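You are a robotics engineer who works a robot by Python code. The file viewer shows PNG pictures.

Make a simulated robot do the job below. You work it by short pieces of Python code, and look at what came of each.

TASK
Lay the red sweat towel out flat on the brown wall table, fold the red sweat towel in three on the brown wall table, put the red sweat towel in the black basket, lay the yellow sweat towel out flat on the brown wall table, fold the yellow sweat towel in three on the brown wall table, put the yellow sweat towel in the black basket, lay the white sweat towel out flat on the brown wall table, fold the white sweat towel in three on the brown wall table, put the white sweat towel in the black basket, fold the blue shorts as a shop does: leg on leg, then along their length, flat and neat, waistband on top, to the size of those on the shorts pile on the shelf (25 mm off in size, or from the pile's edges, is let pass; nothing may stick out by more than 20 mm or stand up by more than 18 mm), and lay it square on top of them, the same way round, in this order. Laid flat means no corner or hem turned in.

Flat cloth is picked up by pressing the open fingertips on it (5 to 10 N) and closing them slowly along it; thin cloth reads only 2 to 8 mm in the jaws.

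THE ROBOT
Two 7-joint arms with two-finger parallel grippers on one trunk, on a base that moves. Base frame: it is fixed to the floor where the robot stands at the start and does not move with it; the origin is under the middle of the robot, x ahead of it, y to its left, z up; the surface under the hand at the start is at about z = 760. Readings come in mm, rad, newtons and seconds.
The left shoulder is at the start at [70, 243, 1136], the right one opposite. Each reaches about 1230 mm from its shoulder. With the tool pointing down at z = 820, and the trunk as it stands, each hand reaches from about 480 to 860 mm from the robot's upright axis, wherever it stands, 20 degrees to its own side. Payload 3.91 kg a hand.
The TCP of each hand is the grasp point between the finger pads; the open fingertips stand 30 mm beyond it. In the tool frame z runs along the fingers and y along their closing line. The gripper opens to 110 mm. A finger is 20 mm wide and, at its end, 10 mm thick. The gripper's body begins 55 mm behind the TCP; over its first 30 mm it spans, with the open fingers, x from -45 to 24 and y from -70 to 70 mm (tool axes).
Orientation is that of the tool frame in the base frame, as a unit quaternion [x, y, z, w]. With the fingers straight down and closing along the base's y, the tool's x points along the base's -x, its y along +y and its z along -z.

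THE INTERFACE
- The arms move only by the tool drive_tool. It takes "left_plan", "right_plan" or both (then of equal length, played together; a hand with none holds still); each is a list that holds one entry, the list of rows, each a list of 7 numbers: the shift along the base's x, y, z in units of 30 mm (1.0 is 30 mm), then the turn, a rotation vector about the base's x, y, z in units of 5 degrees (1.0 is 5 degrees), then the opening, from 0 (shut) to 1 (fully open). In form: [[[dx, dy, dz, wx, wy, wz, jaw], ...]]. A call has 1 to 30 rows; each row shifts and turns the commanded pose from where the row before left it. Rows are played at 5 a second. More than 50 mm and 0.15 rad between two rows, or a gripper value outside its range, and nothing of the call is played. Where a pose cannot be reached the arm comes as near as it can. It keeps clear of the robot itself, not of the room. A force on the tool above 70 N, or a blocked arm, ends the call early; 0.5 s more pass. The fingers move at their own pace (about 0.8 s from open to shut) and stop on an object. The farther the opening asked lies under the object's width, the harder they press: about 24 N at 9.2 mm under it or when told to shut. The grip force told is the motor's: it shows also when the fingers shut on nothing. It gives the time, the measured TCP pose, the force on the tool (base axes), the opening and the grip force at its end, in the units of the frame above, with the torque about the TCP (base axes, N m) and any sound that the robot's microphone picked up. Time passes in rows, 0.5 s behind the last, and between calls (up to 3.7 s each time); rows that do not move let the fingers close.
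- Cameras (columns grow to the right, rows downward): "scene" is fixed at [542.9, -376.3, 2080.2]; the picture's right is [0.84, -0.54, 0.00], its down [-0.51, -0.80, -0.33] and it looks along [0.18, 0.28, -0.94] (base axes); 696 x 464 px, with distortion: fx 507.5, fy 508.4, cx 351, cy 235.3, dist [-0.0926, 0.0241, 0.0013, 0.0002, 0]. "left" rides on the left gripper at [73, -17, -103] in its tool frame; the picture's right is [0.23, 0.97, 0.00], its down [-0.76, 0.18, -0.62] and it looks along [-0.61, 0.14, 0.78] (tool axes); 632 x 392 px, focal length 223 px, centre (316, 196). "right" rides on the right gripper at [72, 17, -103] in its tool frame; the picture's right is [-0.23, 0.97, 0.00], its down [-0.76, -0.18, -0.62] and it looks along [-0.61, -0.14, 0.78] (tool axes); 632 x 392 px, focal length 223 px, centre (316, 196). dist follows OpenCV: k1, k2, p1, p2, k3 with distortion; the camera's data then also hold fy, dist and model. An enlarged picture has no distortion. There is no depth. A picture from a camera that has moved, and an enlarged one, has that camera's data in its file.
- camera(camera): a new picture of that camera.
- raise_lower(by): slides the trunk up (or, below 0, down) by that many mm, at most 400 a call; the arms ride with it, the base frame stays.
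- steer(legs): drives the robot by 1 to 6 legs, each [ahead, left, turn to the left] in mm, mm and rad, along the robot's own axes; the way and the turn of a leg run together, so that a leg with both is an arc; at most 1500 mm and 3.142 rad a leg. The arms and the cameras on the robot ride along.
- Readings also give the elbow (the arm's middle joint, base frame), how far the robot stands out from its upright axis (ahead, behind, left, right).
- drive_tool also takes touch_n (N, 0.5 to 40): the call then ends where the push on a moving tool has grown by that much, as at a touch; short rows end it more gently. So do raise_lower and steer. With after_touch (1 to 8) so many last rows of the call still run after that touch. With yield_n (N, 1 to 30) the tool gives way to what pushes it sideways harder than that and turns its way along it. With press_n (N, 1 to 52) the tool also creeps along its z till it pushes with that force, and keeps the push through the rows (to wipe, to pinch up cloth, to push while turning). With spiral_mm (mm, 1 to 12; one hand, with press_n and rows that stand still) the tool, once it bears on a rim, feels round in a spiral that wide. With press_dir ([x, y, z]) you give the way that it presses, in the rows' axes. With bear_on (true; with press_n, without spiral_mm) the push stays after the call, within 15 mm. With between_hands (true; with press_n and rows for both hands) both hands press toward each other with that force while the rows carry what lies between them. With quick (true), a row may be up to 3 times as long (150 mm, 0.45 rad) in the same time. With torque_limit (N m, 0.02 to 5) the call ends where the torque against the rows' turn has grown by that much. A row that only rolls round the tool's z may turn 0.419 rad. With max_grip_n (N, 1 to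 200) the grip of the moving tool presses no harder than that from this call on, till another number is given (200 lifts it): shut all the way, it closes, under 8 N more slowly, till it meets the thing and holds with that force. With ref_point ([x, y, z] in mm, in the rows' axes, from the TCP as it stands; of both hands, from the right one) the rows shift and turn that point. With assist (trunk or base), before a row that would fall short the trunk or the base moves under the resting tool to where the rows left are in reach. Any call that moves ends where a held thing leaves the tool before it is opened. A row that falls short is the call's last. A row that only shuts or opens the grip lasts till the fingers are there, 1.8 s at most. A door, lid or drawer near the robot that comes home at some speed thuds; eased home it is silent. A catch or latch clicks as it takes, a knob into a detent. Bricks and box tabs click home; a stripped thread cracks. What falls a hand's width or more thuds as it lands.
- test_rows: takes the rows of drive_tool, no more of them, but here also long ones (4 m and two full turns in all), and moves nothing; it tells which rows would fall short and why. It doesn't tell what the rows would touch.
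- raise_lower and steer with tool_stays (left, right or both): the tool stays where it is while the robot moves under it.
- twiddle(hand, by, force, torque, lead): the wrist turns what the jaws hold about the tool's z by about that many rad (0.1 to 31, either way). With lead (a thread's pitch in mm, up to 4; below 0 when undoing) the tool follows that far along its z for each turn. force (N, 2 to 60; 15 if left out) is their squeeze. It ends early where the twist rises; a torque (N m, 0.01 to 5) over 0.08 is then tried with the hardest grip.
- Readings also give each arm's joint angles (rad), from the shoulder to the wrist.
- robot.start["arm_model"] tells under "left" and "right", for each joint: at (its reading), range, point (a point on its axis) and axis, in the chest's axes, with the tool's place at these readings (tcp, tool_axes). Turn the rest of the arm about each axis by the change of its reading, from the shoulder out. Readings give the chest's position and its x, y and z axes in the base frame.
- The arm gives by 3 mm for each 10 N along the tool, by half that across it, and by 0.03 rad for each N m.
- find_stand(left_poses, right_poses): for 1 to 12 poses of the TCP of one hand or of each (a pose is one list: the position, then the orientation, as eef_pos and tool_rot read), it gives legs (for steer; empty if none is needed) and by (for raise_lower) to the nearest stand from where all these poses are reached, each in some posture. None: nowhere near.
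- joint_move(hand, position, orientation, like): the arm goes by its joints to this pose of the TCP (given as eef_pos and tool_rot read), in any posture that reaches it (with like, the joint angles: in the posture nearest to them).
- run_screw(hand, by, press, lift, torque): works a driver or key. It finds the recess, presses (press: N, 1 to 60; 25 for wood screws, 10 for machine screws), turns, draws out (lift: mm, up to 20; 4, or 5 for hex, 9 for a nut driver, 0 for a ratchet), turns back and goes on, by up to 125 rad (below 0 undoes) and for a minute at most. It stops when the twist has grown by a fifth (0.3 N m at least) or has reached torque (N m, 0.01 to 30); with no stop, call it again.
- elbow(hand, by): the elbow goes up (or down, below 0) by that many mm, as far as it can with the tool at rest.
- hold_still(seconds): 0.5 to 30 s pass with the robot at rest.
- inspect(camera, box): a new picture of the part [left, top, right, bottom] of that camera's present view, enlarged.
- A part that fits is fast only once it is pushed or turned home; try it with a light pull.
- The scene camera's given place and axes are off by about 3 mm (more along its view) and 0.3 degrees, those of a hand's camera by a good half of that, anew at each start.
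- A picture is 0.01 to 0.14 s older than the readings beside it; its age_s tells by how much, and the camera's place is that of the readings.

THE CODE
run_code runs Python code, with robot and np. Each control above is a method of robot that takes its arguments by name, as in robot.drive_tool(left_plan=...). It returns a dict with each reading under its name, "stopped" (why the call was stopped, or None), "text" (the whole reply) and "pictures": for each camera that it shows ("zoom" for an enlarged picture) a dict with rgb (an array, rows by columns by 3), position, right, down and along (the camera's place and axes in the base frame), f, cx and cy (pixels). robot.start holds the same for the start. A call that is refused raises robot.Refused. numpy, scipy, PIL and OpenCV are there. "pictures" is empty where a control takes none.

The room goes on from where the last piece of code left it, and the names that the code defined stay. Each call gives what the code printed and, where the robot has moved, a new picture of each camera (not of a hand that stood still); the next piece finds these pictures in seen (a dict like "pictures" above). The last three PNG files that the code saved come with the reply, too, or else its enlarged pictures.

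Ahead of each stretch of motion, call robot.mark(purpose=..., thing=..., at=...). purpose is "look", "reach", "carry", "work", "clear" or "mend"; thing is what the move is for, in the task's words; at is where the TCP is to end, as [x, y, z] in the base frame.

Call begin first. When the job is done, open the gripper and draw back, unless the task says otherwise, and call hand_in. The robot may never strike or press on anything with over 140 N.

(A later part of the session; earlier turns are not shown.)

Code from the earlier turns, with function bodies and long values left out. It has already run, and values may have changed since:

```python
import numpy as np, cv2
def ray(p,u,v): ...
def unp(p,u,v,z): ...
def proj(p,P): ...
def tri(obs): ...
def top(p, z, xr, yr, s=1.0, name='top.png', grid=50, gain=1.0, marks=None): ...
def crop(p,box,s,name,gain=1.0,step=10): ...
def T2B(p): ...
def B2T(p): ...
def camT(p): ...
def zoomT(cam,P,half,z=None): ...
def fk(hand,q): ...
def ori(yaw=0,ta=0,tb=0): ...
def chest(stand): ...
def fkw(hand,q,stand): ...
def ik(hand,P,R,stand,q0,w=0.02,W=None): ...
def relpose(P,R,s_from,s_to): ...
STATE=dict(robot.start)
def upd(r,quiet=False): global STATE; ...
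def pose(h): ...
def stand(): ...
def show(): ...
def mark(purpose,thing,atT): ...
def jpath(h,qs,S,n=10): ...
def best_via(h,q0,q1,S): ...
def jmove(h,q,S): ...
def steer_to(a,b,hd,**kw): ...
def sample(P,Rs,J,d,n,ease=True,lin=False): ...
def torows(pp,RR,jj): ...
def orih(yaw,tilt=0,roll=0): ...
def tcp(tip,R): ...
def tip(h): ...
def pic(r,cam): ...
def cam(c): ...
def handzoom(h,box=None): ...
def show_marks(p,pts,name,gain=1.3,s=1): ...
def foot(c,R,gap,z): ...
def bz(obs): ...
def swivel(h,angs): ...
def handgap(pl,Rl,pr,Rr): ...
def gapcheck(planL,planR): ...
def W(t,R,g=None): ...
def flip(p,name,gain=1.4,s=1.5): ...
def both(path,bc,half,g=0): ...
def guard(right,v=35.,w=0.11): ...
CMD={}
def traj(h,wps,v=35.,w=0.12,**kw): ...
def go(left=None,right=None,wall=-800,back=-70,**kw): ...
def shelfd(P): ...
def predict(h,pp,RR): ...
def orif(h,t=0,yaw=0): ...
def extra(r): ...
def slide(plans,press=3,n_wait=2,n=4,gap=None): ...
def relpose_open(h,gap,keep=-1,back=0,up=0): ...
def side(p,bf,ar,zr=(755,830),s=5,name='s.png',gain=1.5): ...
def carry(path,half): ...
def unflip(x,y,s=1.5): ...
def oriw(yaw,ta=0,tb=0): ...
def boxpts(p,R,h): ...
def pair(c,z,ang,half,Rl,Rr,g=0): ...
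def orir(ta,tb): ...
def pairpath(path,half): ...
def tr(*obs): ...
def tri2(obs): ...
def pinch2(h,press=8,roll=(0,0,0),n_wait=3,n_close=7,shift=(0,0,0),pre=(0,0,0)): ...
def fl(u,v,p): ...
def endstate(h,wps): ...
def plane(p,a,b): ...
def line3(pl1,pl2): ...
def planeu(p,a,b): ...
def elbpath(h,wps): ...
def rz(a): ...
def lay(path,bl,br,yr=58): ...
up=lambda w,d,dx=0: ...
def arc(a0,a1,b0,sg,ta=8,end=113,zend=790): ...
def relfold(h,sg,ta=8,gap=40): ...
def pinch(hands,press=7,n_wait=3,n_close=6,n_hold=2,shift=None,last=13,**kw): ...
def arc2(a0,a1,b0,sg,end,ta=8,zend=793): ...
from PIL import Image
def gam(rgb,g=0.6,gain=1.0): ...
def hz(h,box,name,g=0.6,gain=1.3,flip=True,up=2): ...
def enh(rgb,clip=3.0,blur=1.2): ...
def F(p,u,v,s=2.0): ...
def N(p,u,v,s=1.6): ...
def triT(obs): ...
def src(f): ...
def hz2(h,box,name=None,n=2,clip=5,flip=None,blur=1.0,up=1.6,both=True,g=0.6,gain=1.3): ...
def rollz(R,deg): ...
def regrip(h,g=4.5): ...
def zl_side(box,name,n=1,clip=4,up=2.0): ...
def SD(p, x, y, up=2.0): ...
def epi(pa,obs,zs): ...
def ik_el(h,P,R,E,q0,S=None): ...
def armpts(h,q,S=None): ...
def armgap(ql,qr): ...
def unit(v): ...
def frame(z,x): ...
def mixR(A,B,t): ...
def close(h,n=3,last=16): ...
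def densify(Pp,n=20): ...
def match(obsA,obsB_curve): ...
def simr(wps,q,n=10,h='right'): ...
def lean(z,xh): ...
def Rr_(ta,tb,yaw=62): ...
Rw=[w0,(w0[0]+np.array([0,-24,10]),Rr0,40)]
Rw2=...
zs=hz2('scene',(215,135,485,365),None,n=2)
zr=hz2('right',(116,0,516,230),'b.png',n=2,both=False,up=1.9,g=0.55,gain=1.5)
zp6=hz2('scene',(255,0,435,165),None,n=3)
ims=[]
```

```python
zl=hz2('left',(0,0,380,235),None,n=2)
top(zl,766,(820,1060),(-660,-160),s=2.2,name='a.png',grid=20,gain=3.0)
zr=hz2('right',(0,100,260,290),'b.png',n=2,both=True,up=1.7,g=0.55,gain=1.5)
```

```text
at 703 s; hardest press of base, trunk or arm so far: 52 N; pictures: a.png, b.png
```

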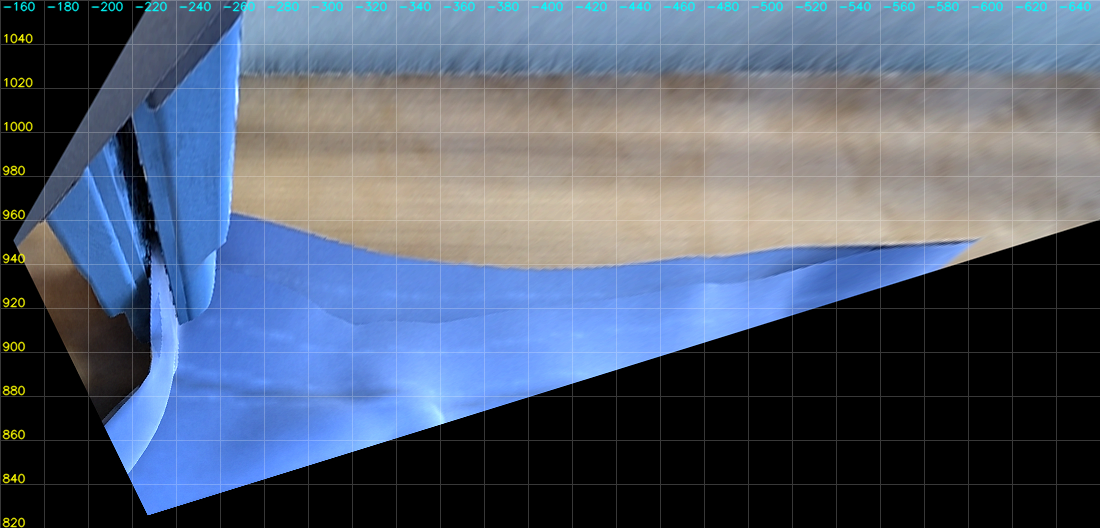

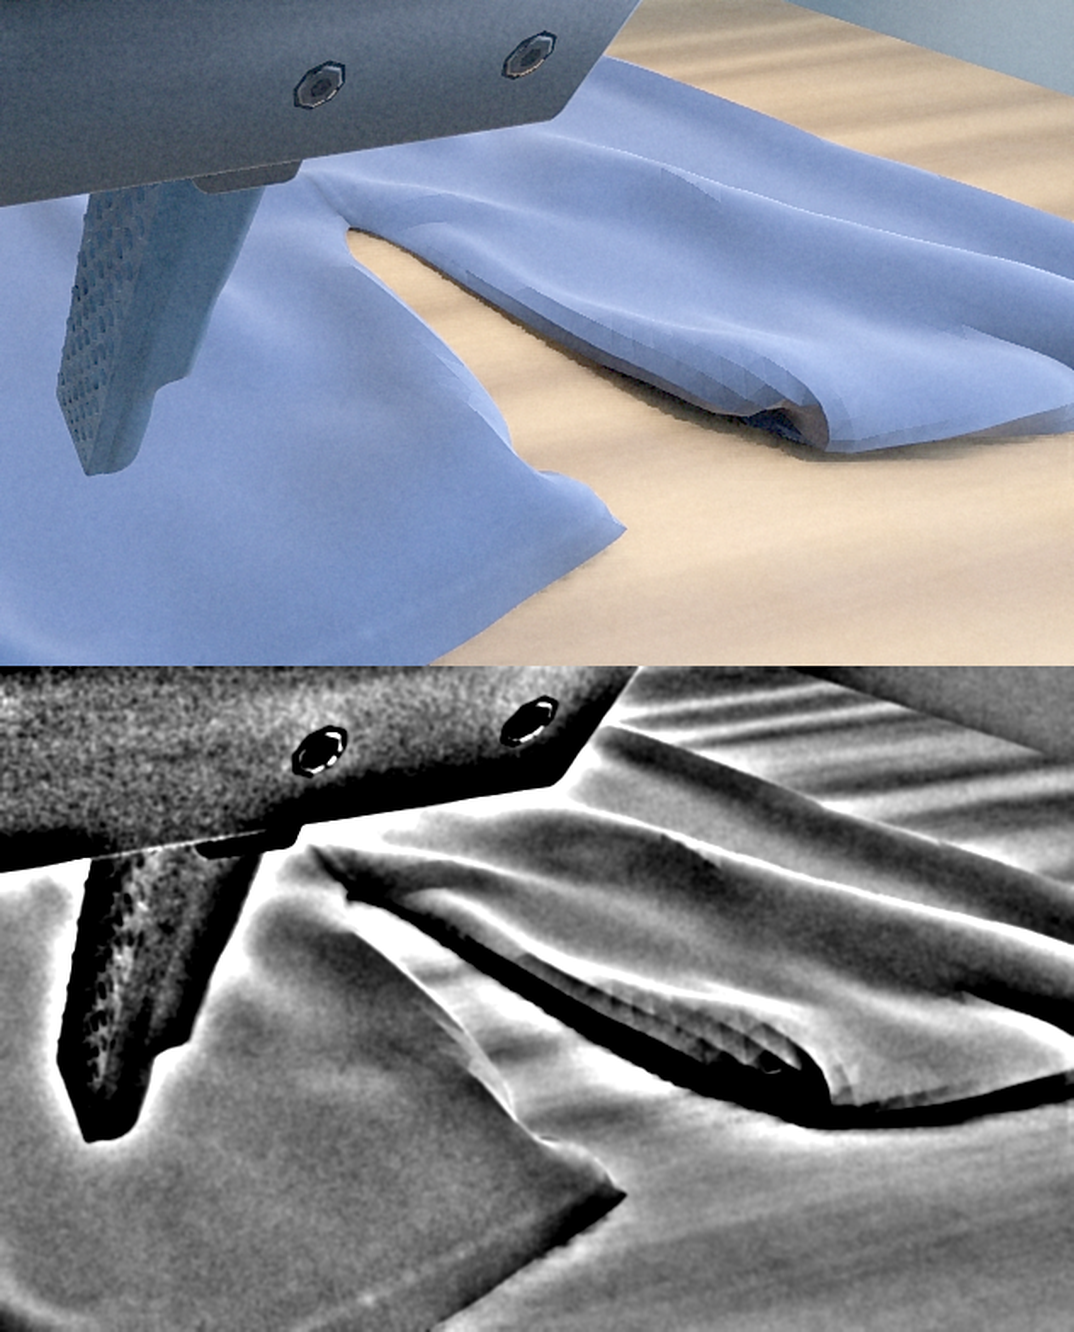

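```python
Rp=orih(0,9); P=np.array([552.,-135.5,768])
Rw=[W(P+[-14,-6,42],Rp,42),W(P,Rp,42)]
E_,q=elbpath('right',Rw); print(E_[-1].round(),armgap(np.array(STATE['left_joint angles']),q))
mark('reach','blue shorts',Rw[-1][0])
r=go(right=Rw,v=25,quiet=True)
zr=hz2('right',(196,20,476,200),'b.png',n=1,both=False,up=1.8,g=0.55,gain=1.5)
r=pinch('right',press=8,shift=[0,-15,0])
zr=hz2('right',(196,20,476,200),'a.png',n=1,both=False,up=1.8,g=0.55,gain=1.5)
```

```text
[  73. -388.  938.] 32
["right joints allow a turn about the tool's z of: [0.175, -4.887]", 'hardest press of base, trunk or arm so far: 52 N', 'stops so far: 3']
right tip [ 551.9 -150.9  764.2] gap 9.5 grip 22.9 F [0.7 1.8 7.7]
at 708 s; hardest press of base, trunk or arm so far: 52 N; pictures: scene, right, b.png, a.png
```

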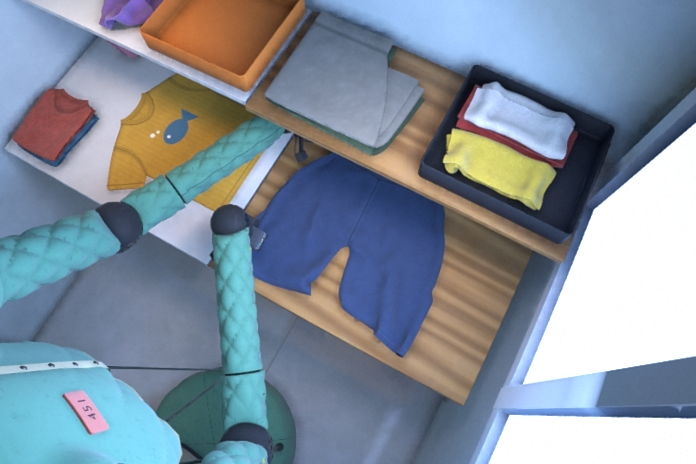

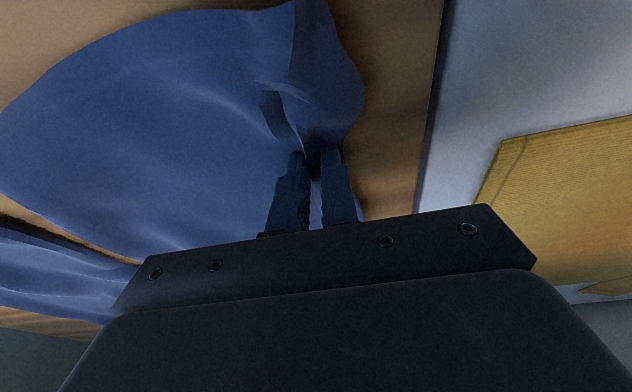

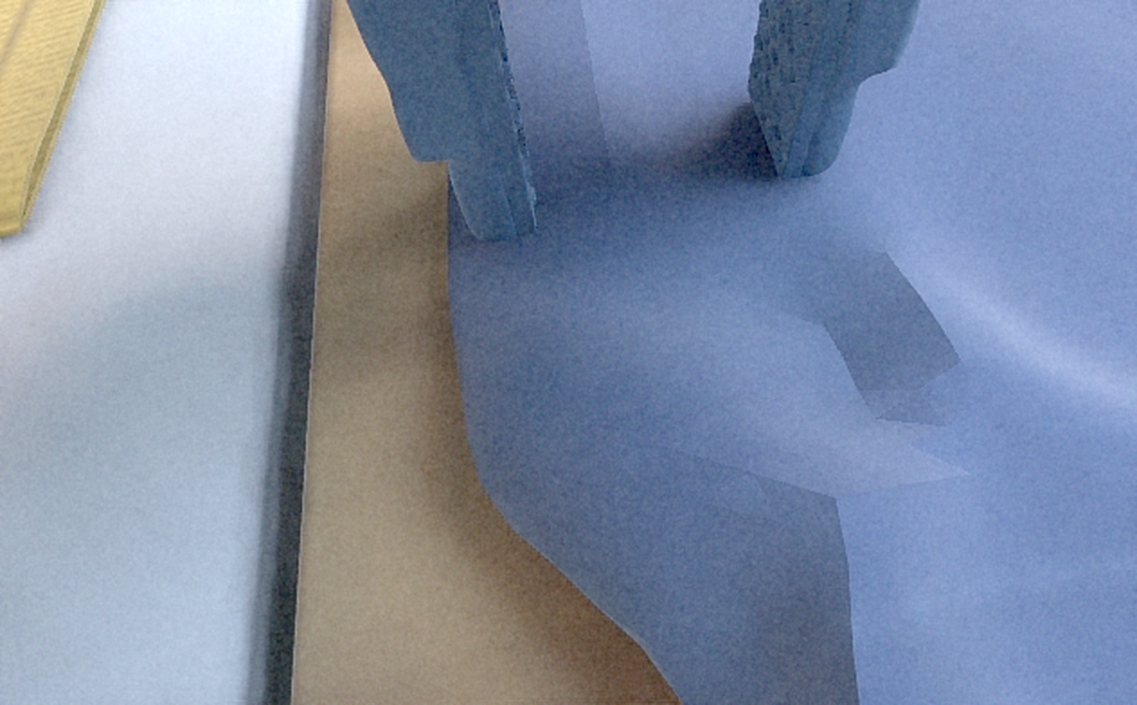

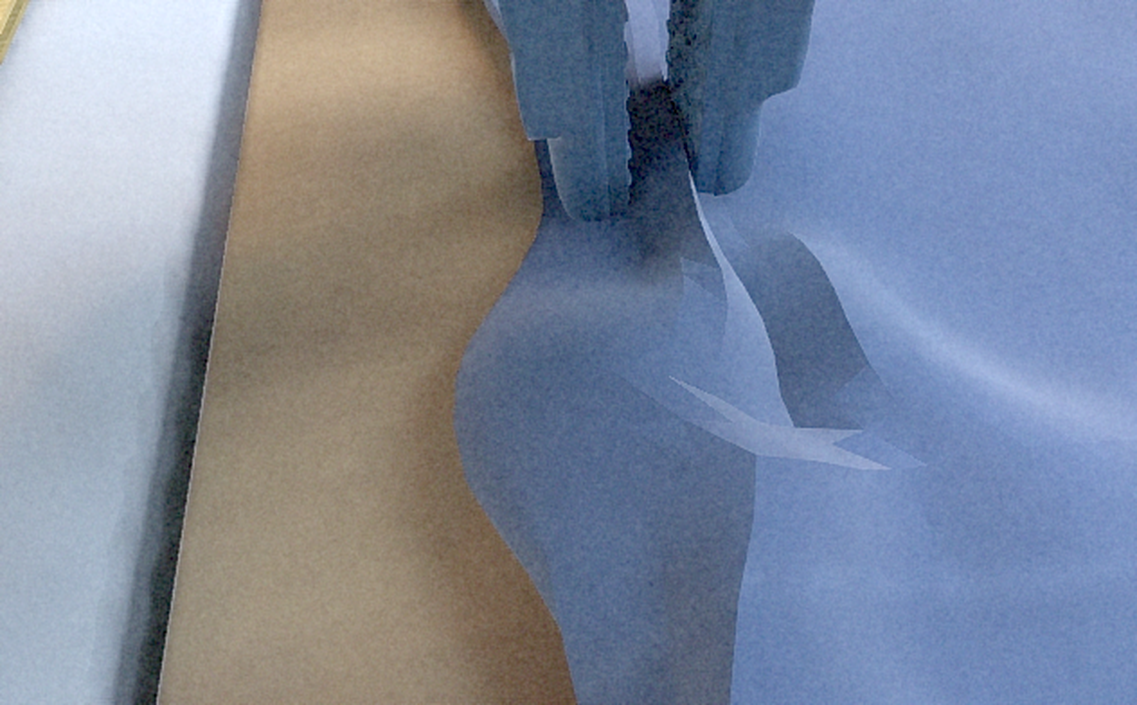

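```python
xh=[(0.98,0.06),(0.72,0.38),(0.38,0.72),(0.0,0.955),(-0.3,0.88),(-0.6,0.61),(-0.83,0.31),(-0.95,0.12)]
ta_=[9,12,16,20,19,16,13,11]; tb_=[0,0,2,6,11,16,20,22]
Rw=[W((552+4*h,-388+235*x,764+235*h),orir(t1,t2),0) for (x,h),t1,t2 in zip(xh,ta_,tb_)]
Lp=[(-234,785),(-275,826),(-330,870),(-390,898),(-436,889),(-483,853),(-517,814),(-534,792)]
Lzz=[(0.33,-0.6,-0.73),(0.42,-0.64,-0.64),(0.5,-0.7,-0.52),(0.54,-0.71,-0.45),(0.55,-0.69,-0.47),(0.54,-0.62,-0.57),(0.52,-0.54,-0.66),(0.5,-0.48,-0.72)]
L=[W((911,b,z),frame(zz,(-1,0,-0.1)),0) for (b,z),zz in zip(Lp,Lzz)]
print([round(np.linalg.norm((l[0]+30*l[1][:,2])-(r_[0]+30*r_[1][:,2]))) for l,r_ in zip(L,Rw)])
q=simr(L,np.array(STATE['left_joint angles']),10,'left'); print()
q=simr(Rw,np.array(STATE['right_joint angles']),10)
ql=np.array(STATE['left_joint angles']); qr=np.array(STATE['right_joint angles'])
for l,r_ in zip(L,Rw):
    ql=ik('left',l[0],l[1],stand(),ql,w=0.01)[0]; qr=ik('right',r_[0],r_[1],stand(),qr,w=0.01)[0]; print(armgap(ql,qr),end=' ')
go(left=L,right=Rw,dry=True,v=26)
```

```text
[367, 363, 363, 367, 365, 364, 365, 367]
[ 0.47  0.2  -0.38  1.14  0.92 -0.92  0.25] 0.0 elb [ 345.   56. 1010.] wr [ 812. -118.  958.] shelf 55
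[ 0.45  0.16 -0.36  1.19  0.91 -0.86  0.29] 0.0 elb [ 335.   40. 1002.] wr [ 800. -143.  970.] shelf 43
[ 0.44  0.13 -0.34  1.23  0.91 -0.81  0.31] 0.0 elb [327.  22. 996.] wr [ 791. -168.  979.] shelf 34
[ 0.44  0.08 -0.34  1.24  0.89 -0.76  0.34] 0.0 elb [324.  -0. 993.] wr [ 784. -198.  989.] shelf 25
[ 0.44  0.04 -0.34  1.24  0.86 -0.72  0.36] 0.0 elb [322. -26. 993.] wr [ 778. -232.  995.] shelf 20
[ 0.46 -0.01 -0.35  1.2   0.78 -0.69  0.39] 0.0 elb [326. -54. 998.] wr [ 776. -273.  992.] shelf 22
[ 0.48 -0.06 -0.37  1.14  0.67 -0.68  0.44] 0.0 elb [ 334.  -80. 1006.] wr [ 776. -313.  987.] shelf 26
[ 0.51 -0.1  -0.4   1.05  0.55 -0.67  0.48] 0.0 elb [ 344. -106. 1018.] wr [ 778. -352.  974.] shelf 37
[ 0.56 -0.15 -0.42  0.93  0.43 -0.67  0.52] 0.0 elb [ 358. -133. 1034.] wr [ 781. -389.  960.] shelf 50
[ 0.62 -0.2  -0.44  0.78  0.31 -0.67  0.58] 0.0 elb [ 377. -163. 1058.] wr [ 786. -429.  948.] shelf 62

[ 0.12 -0.01 -0.71  1.76 -0.04 -1.7   0.58] 0.0 elb [  93. -462.  933.] wr [ 498. -187. 1036.] shelf 163
[ 0.12  0.04 -0.68  1.88 -0.01 -1.76  0.55] 0.0 elb [  90. -490.  933.] wr [ 491. -231. 1083.] shelf 149
[ 0.12  0.09 -0.62  2.    0.04 -1.8   0.52] 0.0 elb [  87. -519.  934.] wr [ 483. -281. 1127.] shelf 143
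[ 0.12  0.14 -0.54  2.1   0.11 -1.83  0.48] 0.0 elb [  84. -548.  936.] wr [ 475. -337. 1166.] shelf 144
[ 0.1   0.2  -0.44  2.18  0.2  -1.82  0.44] 0.0 elb [  75. -580.  939.] wr [ 467. -401. 1194.] shelf 150
[ 0.06  0.25 -0.3   2.18  0.35 -1.77  0.38] 0.0 elb [  49. -611.  943.] wr [ 468. -478. 1182.] shelf 148
[ 0.02  0.29 -0.19  2.12  0.48 -1.7   0.31] 0.0 elb [  25. -633.  947.] wr [ 474. -543. 1150.] shelf 144
[-0.02  0.32 -0.12  2.02  0.58 -1.63  0.22] 0.0 elb [   5. -648.  951.] wr [ 481. -599. 1101.] shelf 149
[-0.03  0.34 -0.07  1.9   0.67 -1.57  0.13] 0.0 elb [  -4. -659.  955.] wr [ 488. -649. 1049.] shelf 159
[-0.03  0.35 -0.04  1.77  0.74 -1.52  0.03] 0.0 elb [  -3. -668.  958.] wr [ 496. -693.  994.] shelf 183
40 50 91 147 169 175 182 180 right arm reaches b -743 elbow a [94. 92. 91. 89. 88. 87. 84. 82. 74. 61. 46. 33. 20.  9.  1. -3. -5. -3.]
left q min [ 0.44 -0.2  -0.44  0.78  0.31 -0.96  0.21] max [ 0.62  0.21 -0.34  1.25  0.94 -0.67  0.58] err [0. 0.] elbow end [ 377. -163. 1058.] arm-shelf gap 42 lowest body z 800
right q min [-0.03 -0.05 -0.74  1.64 -0.05 -1.84  0.04] max [ 0.12  0.36 -0.05  2.19  0.74 -1.52  0.6 ] err [0. 0.] elbow end [  -3. -670.  959.] arm-shelf gap 183 lowest body z 842
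rows 27
every row is in reach
at 708 s; hardest press of base, trunk or arm so far: 52 N; pictures: scene
```

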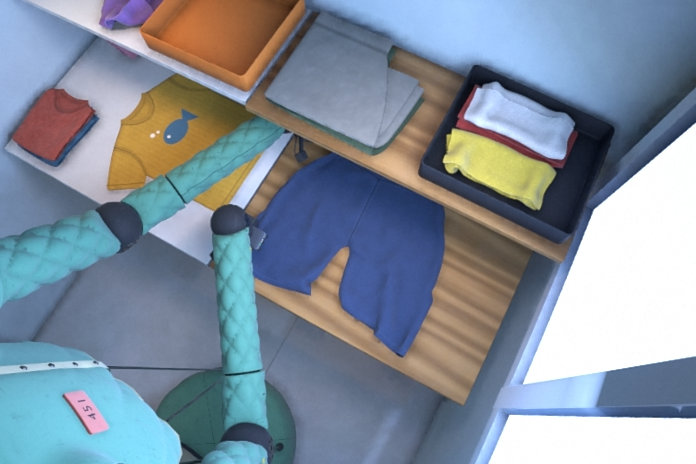

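```python
Lp=[(-234,785),(-275,824),(-330,866),(-390,893),(-436,884),(-483,851),(-517,814),(-534,792)]
L=[W((910,b,z),frame(zz,(-1,0,-0.1)),0) for (b,z),zz in zip(Lp,Lzz)]
mark('work','blue shorts',Rw[-1][0])
r=go(left=L[:4],right=Rw[:4],v=26,tail=1)
zs=hz2('scene',(270,150,470,365),'a.png',n=1,up=1.6,clip=5,g=0.8,gain=1.2)
```

```text
t 712.2 stopped None stand [ -41.9 -231.6   -7.5 1466.7]
  l tcp [ 893.3 -369.1  907.5] z [ 0.54 -0.71 -0.46] y [ 0.08  0.58 -0.81] gap 3.4 g 23.6 F [-0.8  0.7  1.5] elb [322. -26. 992.] q [ 0.44  0.04 -0.34  1.27  0.84 -0.73  0.38]
  r tcp [ 545.4 -392.4 1013.6] z [ 0.34  0.1  -0.94] y [0.   0.99 0.1 ] gap 8.7 g 20.6 F [ 0.6  0.3 -0.5] elb [  73. -585.  940.] q [ 0.11  0.2  -0.43  2.19  0.2  -1.82  0.44]
["left joints allow a turn about the tool's z of: [6.283, -1.047]", "right joints allow a turn about the tool's z of: [0.873, -5.061]", 'hardest press of base, trunk or arm so far: 52 N', 'stops so far: 3']
at 713 s; hardest press of base, trunk or arm so far: 52 N; pictures: scene, right, left, a.png
```

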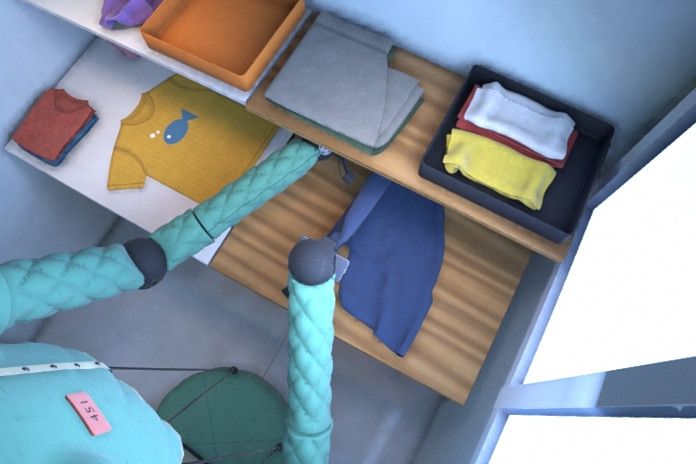

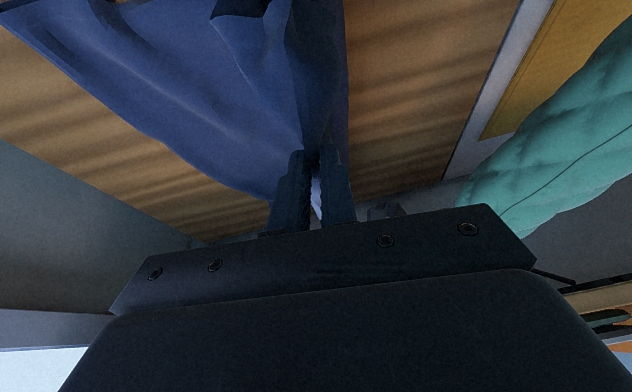

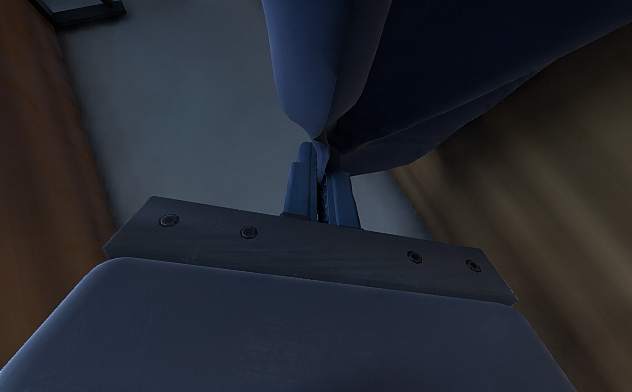

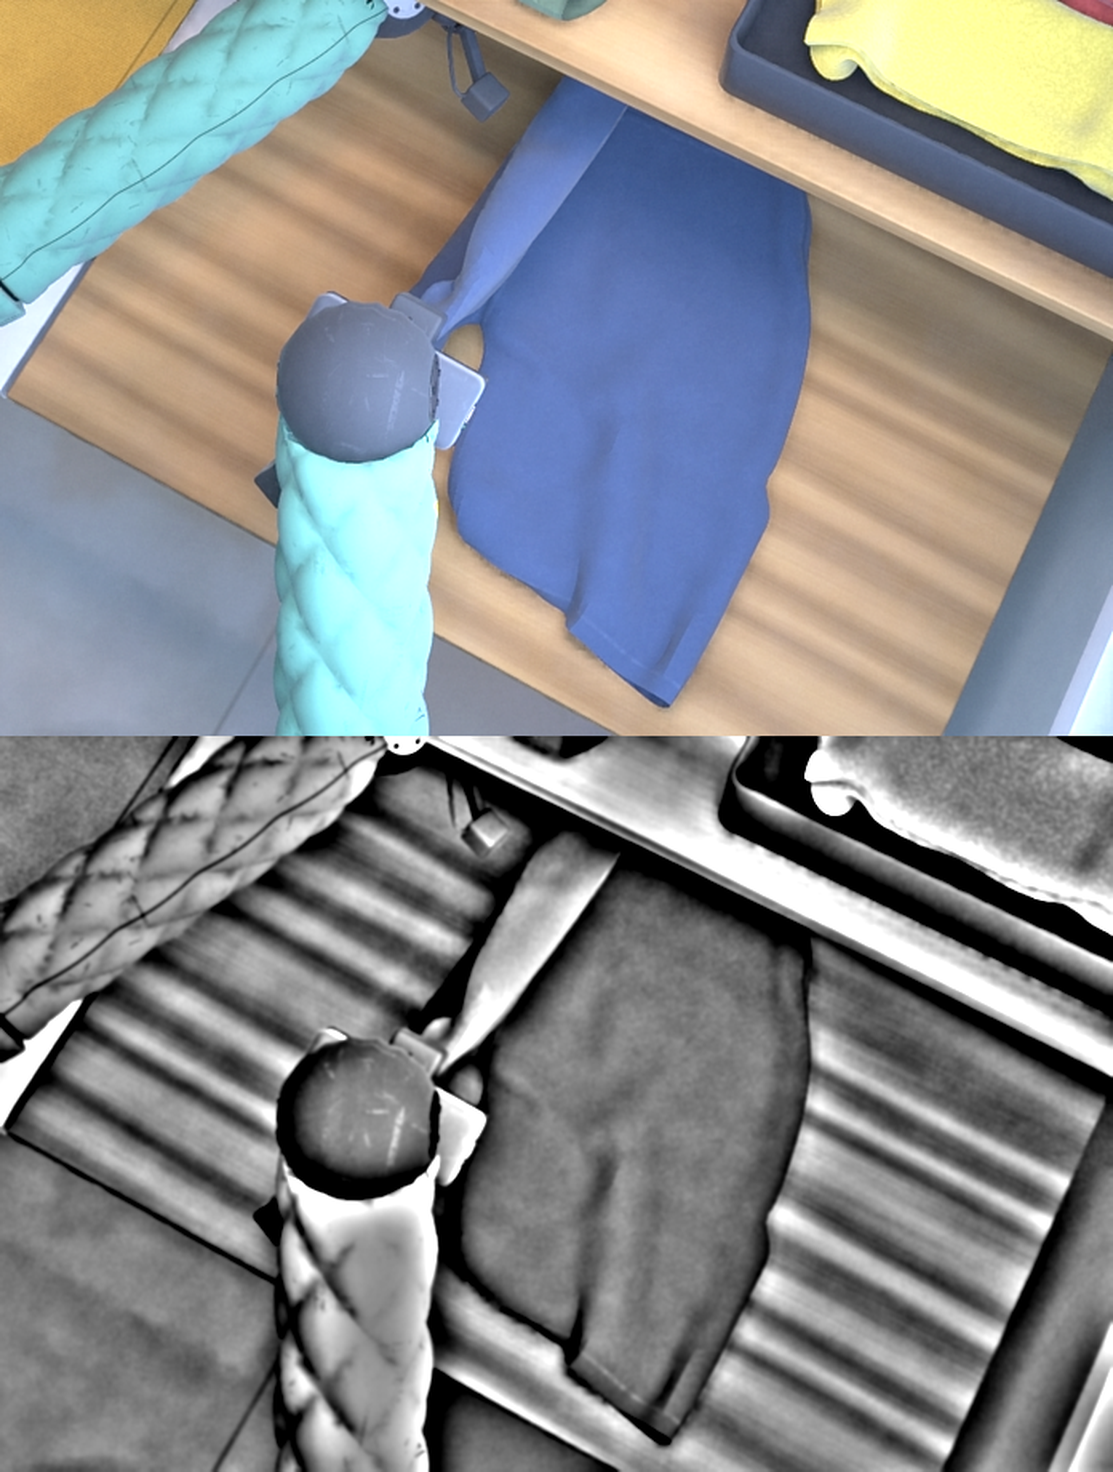

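```python
zr=hz2('right',(176,0,436,170),'b.png',n=2,both=True,up=1.7,g=0.5,gain=1.7)
```

```text
at 713 s; hardest press of base, trunk or arm so far: 52 N; pictures: b.png
```

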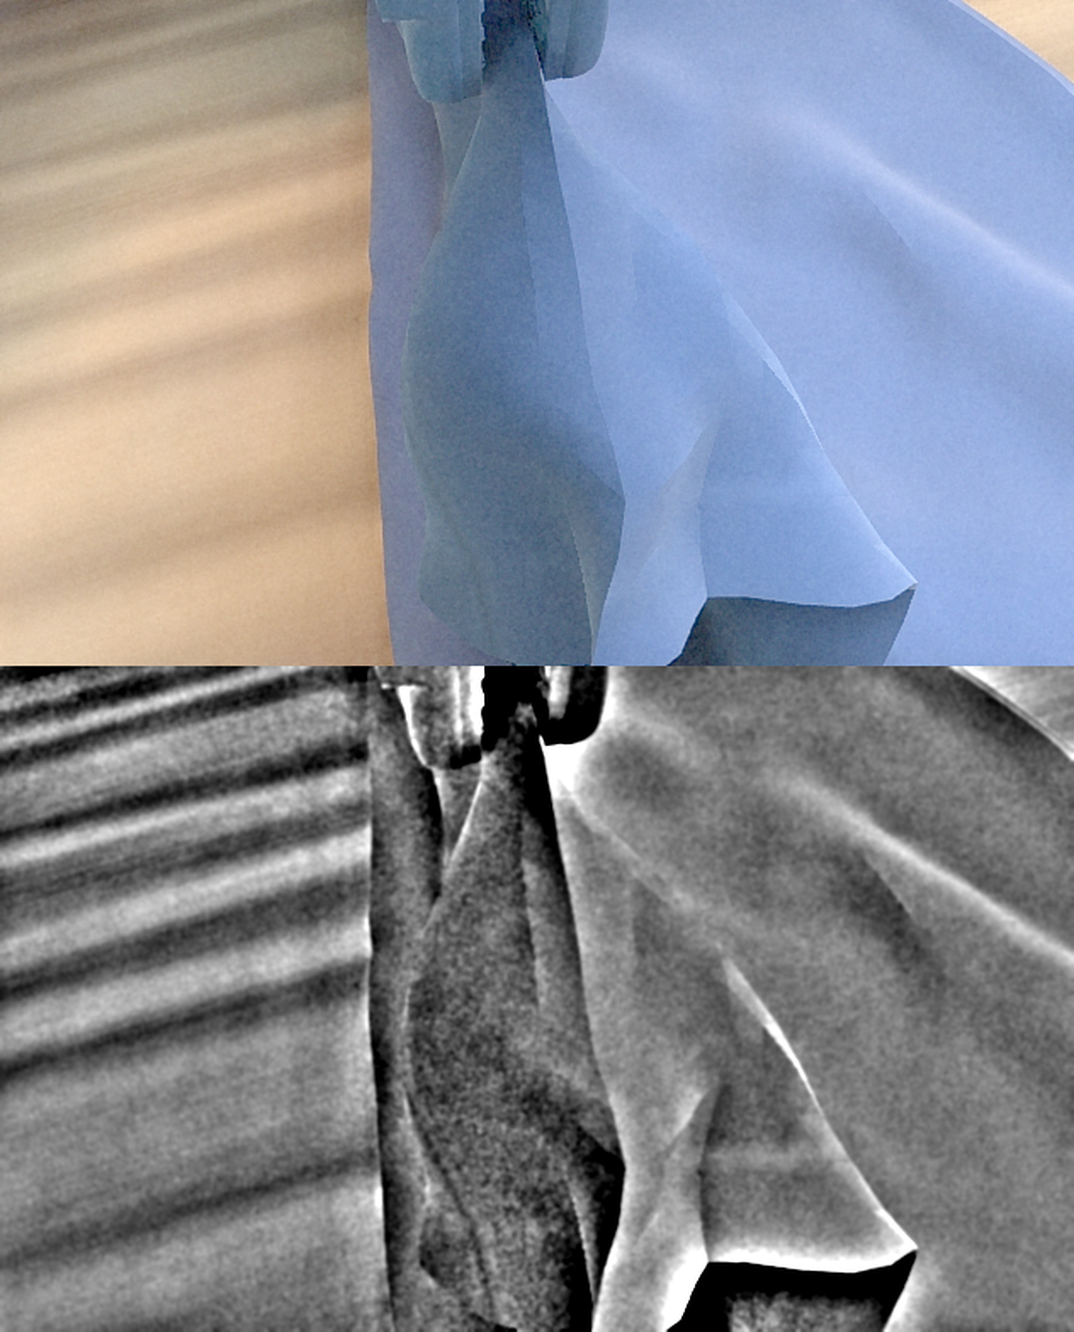

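```python
r=go(left=L[4:],right=Rw[4:],v=24,tail=1)
zs=hz2('scene',(290,150,490,380),None,n=2)
top(zs,775,(420,940),(-760,-300),s=2.2,name='a.png',grid=20,gain=1.7)
zr=hz2('right',(116,0,516,230),'b.png',n=2,both=False,up=1.9,g=0.55,gain=1.5)
```

```text
t 716.6 stopped None stand [ -41.9 -231.6   -7.5 1466.3]
  l tcp [ 894.6 -520.2  814.3] z [ 0.49 -0.47 -0.73] y [ 0.04  0.85 -0.52] gap 3.4 g 24.0 F [-0.7  0.8  1. ] elb [ 374. -157. 1052.] q [ 0.61 -0.18 -0.44  0.84  0.3  -0.72  0.6 ]
  r tcp [ 546.  -623.9  816.8] z [ 0.19  0.37 -0.91] y [0.   0.93 0.37] gap 9.0 g 21.3 F [0.2 0.6 0.3] elb [  -3. -674.  959.] q [-0.02  0.36 -0.06  1.78  0.74 -1.51  0.05]
["left joints allow a turn about the tool's z of: [5.411, -0.349]", "right joints allow a turn about the tool's z of: [2.094, -3.491]", 'hardest press of base, trunk or arm so far: 52 N', 'stops so far: 3']
at 717 s; hardest press of base, trunk or arm so far: 52 N; pictures: scene, right, left, a.png, b.png
```

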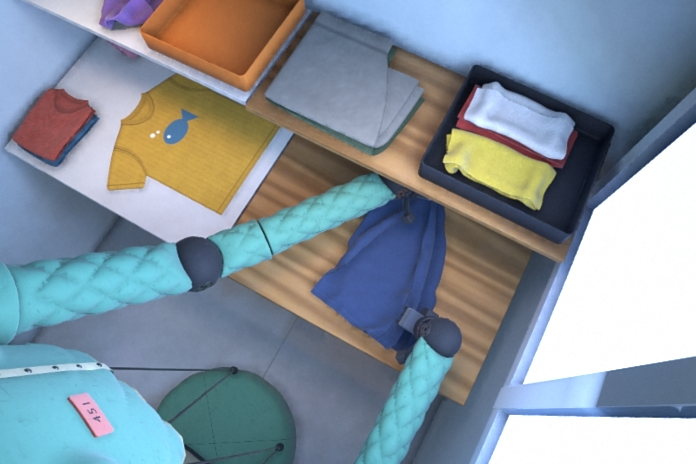

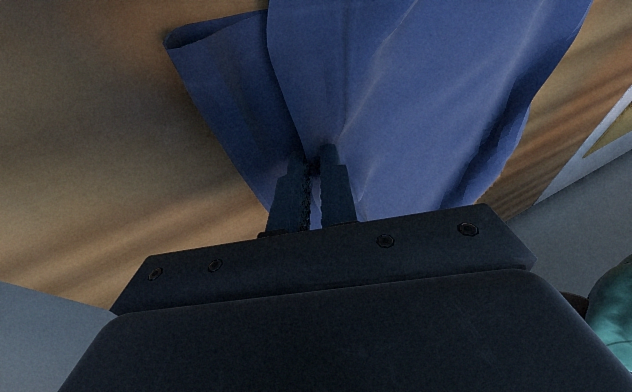

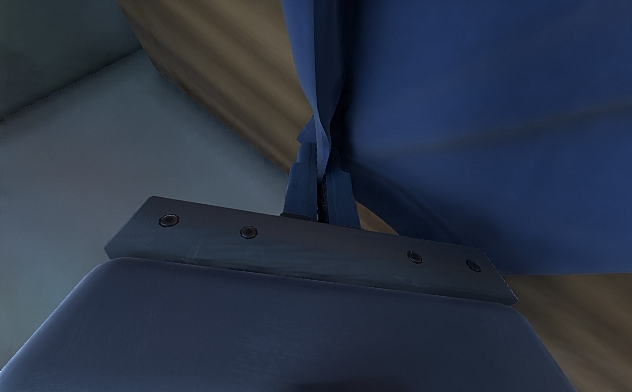

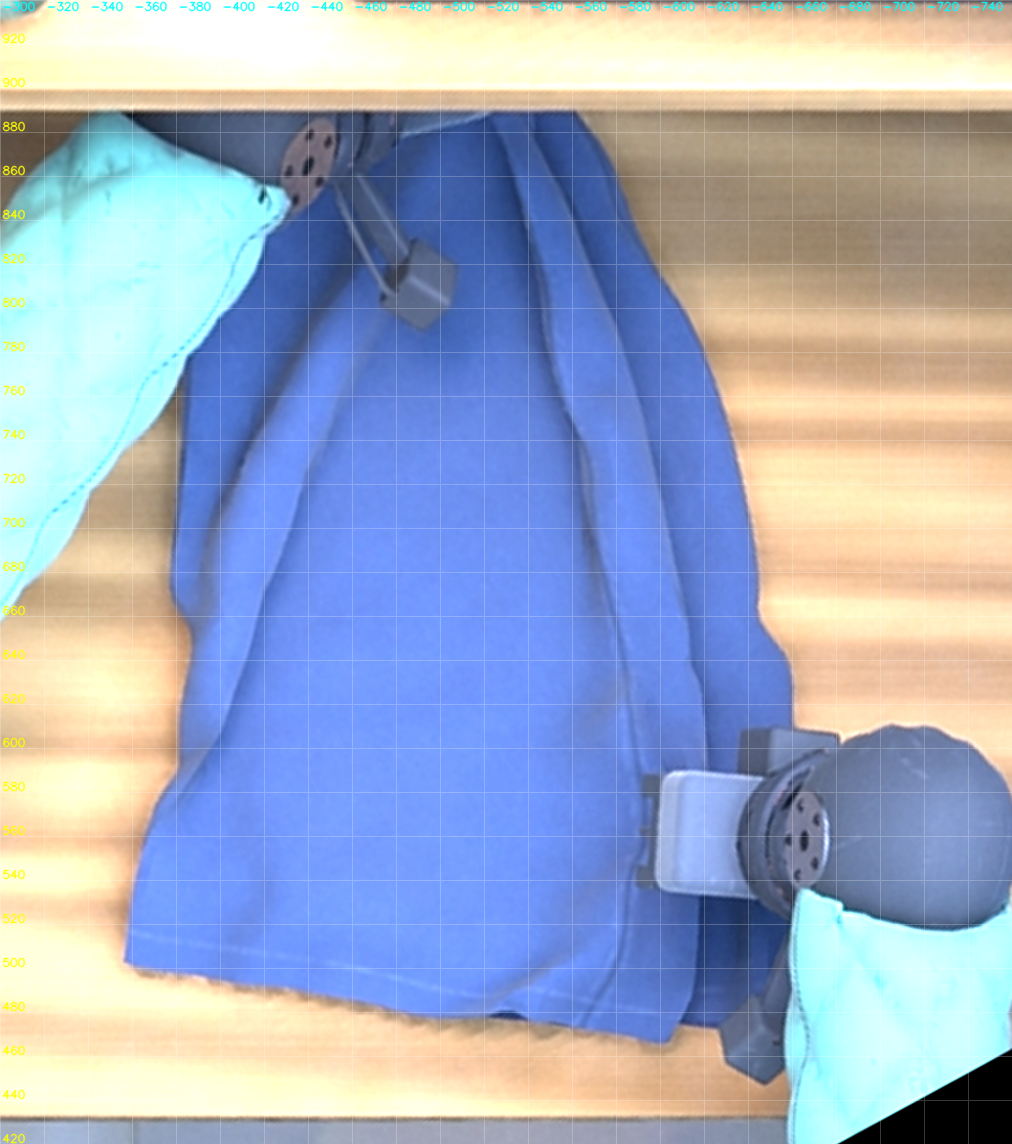

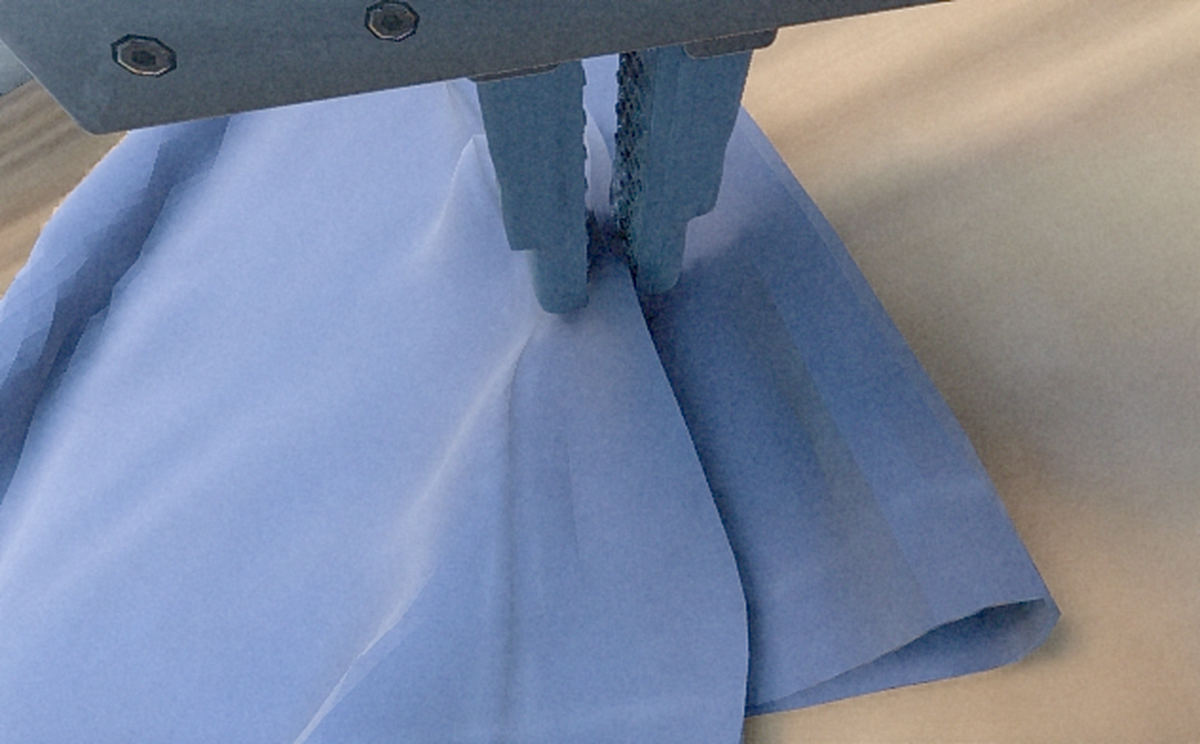

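```python
pl,Rl=CMD['left'] if CMD.get('left') is not None else pose('left')
pr,Rr=CMD['right'] if CMD.get('right') is not None else pose('right')
l0=(pl-Rl[:,1]*19,Rl,42)
r0=(pr+Rr[:,1]*12,Rr,40)
L=[l0,(l0[0]-Rl[:,2]*32+np.array([0,-4,2]),Rl,46),W((830,-440,838),frame((0.42,-0.4,-0.81),(-0.8,0.5,0)),50),W((720,-335,850),orih(-70,18),56)]
Rw=[r0,(r0[0]+np.array([0,-22,9]),Rr,42),W((555,-665,830),orir(10,14),46),W((560,-690,865),orir(10,4),50)]
q=simr(L,np.array(STATE['left_joint angles']),12,'left')
go(left=L,right=Rw,dry=True)
```

```text
[ 0.59 -0.2  -0.45  0.88  0.27 -0.74  0.63] 0.0 elb [ 366. -162. 1049.] wr [ 776. -440.  975.] shelf 35
[ 0.55 -0.15 -0.49  1.01  0.27 -0.82  0.58] 0.0 elb [ 353. -137. 1031.] wr [ 761. -423.  989.] shelf 21
[ 0.53 -0.1  -0.53  1.09  0.3  -0.88  0.49] 0.0 elb [ 349. -109. 1021.] wr [ 752. -404.  996.] shelf 14
[ 0.52 -0.04 -0.58  1.16  0.33 -0.94  0.41] 0.0 elb [ 348.  -80. 1014.] wr [ 745. -385. 1001.] shelf 10
[ 0.51  0.01 -0.62  1.22  0.35 -0.98  0.32] 0.0 elb [ 347.  -51. 1009.] wr [ 737. -365. 1006.] shelf 6
[ 0.5   0.07 -0.66  1.28  0.37 -1.02  0.24] 0.0 elb [ 347.  -22. 1007.] wr [ 727. -348. 1012.] shelf 6
[ 0.5   0.12 -0.69  1.34  0.44 -1.08  0.14] 0.0 elb [ 350.    5. 1008.] wr [ 722. -328. 1020.] shelf 2
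[ 0.51  0.17 -0.72  1.38  0.51 -1.14  0.03] 0.0 elb [ 353.   32. 1011.] wr [ 719. -310. 1028.] shelf 0
[ 0.51  0.22 -0.75  1.43  0.58 -1.2  -0.06] 0.0 elb [ 356.   56. 1016.] wr [ 714. -294. 1037.] shelf 0
[ 0.52  0.27 -0.77  1.47  0.63 -1.27 -0.15] 0.0 elb [ 359.   79. 1021.] wr [ 708. -279. 1045.] shelf 0
[ 0.53  0.31 -0.8   1.52  0.68 -1.33 -0.24] 0.0 elb [ 362.  101. 1028.] wr [ 700. -267. 1052.] shelf 0
[ 0.53  0.35 -0.84  1.56  0.72 -1.38 -0.32] 0.0 elb [ 365.  121. 1034.] wr [ 692. -257. 1060.] shelf 0
right arm reaches b -793 elbow a [-3. -1.  3.  7. 11. 17.]
left q min [ 0.5  -0.21 -0.83  0.78  0.27 -1.38 -0.32] max [ 0.63  0.35 -0.45  1.56  0.72 -0.68  0.63] err [0. 0.] elbow end [ 365.  121. 1034.] arm-shelf gap -3 lowest body z 816
right q min [-0.03  0.36 -0.1   1.78  0.56 -1.64  0.05] max [ 0.03  0.49 -0.04  1.88  0.76 -1.52  0.12] err [0. 0.] elbow end [  17. -738.  989.] arm-shelf gap 169 lowest body z 845
rows 17
every row is in reach
at 717 s; hardest press of base, trunk or arm so far: 52 N; pictures: scene
```

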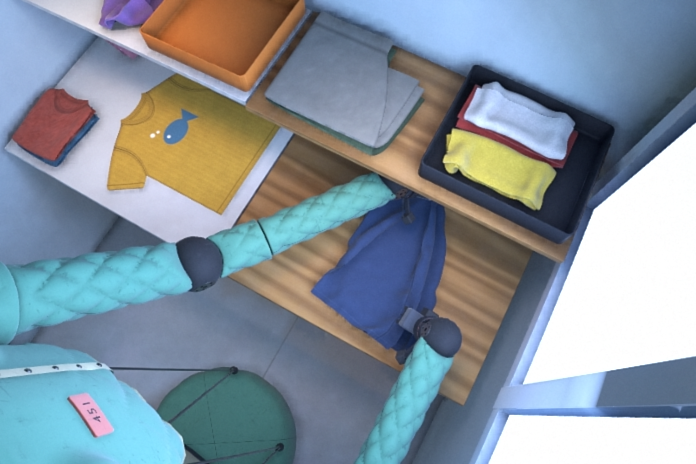

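```python
L=[l0,(l0[0]-Rl[:,2]*30+np.array([0,-4,0]),Rl,46),W((810,-420,822),frame((0.48,-0.56,-0.68),(-0.85,0.3,-0.3)),50),W((670,-300,825),orih(-72,36),56)]
Rw=[r0,(r0[0]+np.array([0,-22,9]),Rr,42),W((553,-662,830),ori(-6,10,14),46),W((545,-680,868),ori(-28,12,2),50)]
q=simr(L,np.array(STATE['left_joint angles']),12,'left')
go(left=L,right=Rw,dry=True)
```

```text
[ 0.59 -0.2  -0.45  0.89  0.27 -0.75  0.63] 0.0 elb [ 365. -161. 1048.] wr [ 775. -439.  975.] shelf 35
[ 0.53 -0.14 -0.49  1.02  0.3  -0.79  0.57] 0.0 elb [ 344. -129. 1023.] wr [ 754. -413.  977.] shelf 33
[ 0.47 -0.06 -0.52  1.15  0.36 -0.81  0.47] 0.0 elb [ 325.  -85. 1001.] wr [ 733. -374.  973.] shelf 36
[ 0.42  0.03 -0.56  1.26  0.42 -0.81  0.38] 0.0 elb [309. -37. 986.] wr [ 713. -333.  969.] shelf 42
[ 0.39  0.11 -0.59  1.35  0.48 -0.81  0.29] 0.0 elb [296.   7. 978.] wr [ 694. -297.  966.] shelf 58
[ 0.37  0.18 -0.63  1.41  0.57 -0.83  0.19] 0.0 elb [293.  47. 979.] wr [ 682. -269.  968.] shelf 65
[ 0.37  0.25 -0.67  1.47  0.64 -0.85  0.08] 0.0 elb [293.  85. 984.] wr [ 671. -243.  971.] shelf 65
[ 0.37  0.32 -0.71  1.52  0.71 -0.87 -0.02] 0.0 elb [293. 119. 992.] wr [ 661. -220.  976.] shelf 61
[ 0.37  0.38 -0.75  1.56  0.77 -0.9  -0.13] 0.0 elb [ 294.  150. 1001.] wr [ 652. -200.  980.] shelf 59
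[ 0.38  0.44 -0.79  1.61  0.82 -0.92 -0.23] 0.0 elb [ 296.  177. 1012.] wr [ 643. -184.  986.] shelf 60
[ 0.39  0.48 -0.82  1.64  0.86 -0.95 -0.33] 0.0 elb [ 299.  199. 1023.] wr [ 634. -171.  992.] shelf 63
[ 0.4   0.52 -0.86  1.68  0.88 -0.98 -0.42] 0.0 elb [ 303.  217. 1033.] wr [ 626. -164.  999.] shelf 70
right arm reaches b -766 elbow a [-2.  3.  5.  4.  3.  2.]
left q min [ 0.37 -0.21 -0.86  0.78  0.26 -0.98 -0.42] max [ 0.63  0.52 -0.45  1.68  0.88 -0.68  0.63] err [0. 0.] elbow end [ 303.  217. 1033.] arm-shelf gap 51 lowest body z 816
right q min [-0.03  0.36 -0.06  1.78  0.41 -1.69  0.05] max [-0.    0.42 -0.01  1.94  0.76 -1.52  0.5 ] err [0. 0.] elbow end [   2. -672.  958.] arm-shelf gap 180 lowest body z 845
rows 16
every row is in reach
at 717 s; hardest press of base, trunk or arm so far: 52 N; pictures: scene
```

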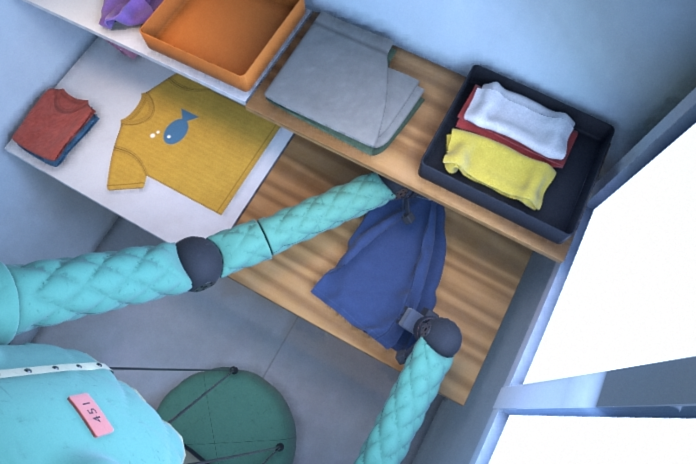

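```python
mark('clear','blue shorts',L[-1][0])
r=go(left=L[:1],right=Rw[:1],n=3,ease=False,quiet=True)
r=go(left=L[1:],right=Rw[1:],v=32)
zs=hz2('scene',(290,150,490,380),None,n=2)
top(zs,775,(420,940),(-760,-300),s=2.2,name='a.png',grid=20,gain=1.7)
zl=hz2('left',(60,20,560,260),'b.png',n=2,both=True,up=1.8,g=0.55,gain=1.6,clip=3)
```

```text
["left joints allow a turn about the tool's z of: [5.236, -0.175]", "right joints allow a turn about the tool's z of: [1.92, -3.491]", 'hardest press of base, trunk or arm so far: 52 N', 'stops so far: 3']
t 722.1 stopped None stand [ -41.9 -231.6   -7.5 1466.6]
  l tcp [ 664.6 -283.5  849.2] z [ 0.19 -0.56 -0.81] y [0.95 0.32 0.  ] gap 56.0 g 0.0 F [0.2 0.4 0.9] elb [ 299.  212. 1029.] q [ 0.39  0.52 -0.85  1.71  0.84 -0.99 -0.38]
  r tcp [ 538.9 -682.1  894.7] z [ 0.21  0.04 -0.98] y [0.46 0.88 0.13] gap 49.3 g 0.1 F [0.3 0.1 0.4] elb [   2. -676.  960.] q [-0.01  0.36 -0.    1.94  0.42 -1.68  0.5 ]
["left joints allow a turn about the tool's z of: [4.887, -3.142]", "right joints allow a turn about the tool's z of: [1.745, -4.189]", 'hardest press of base, trunk or arm so far: 52 N', 'stops so far: 3']
at 722 s; hardest press of base, trunk or arm so far: 52 N; pictures: scene, right, left, a.png, b.png
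```

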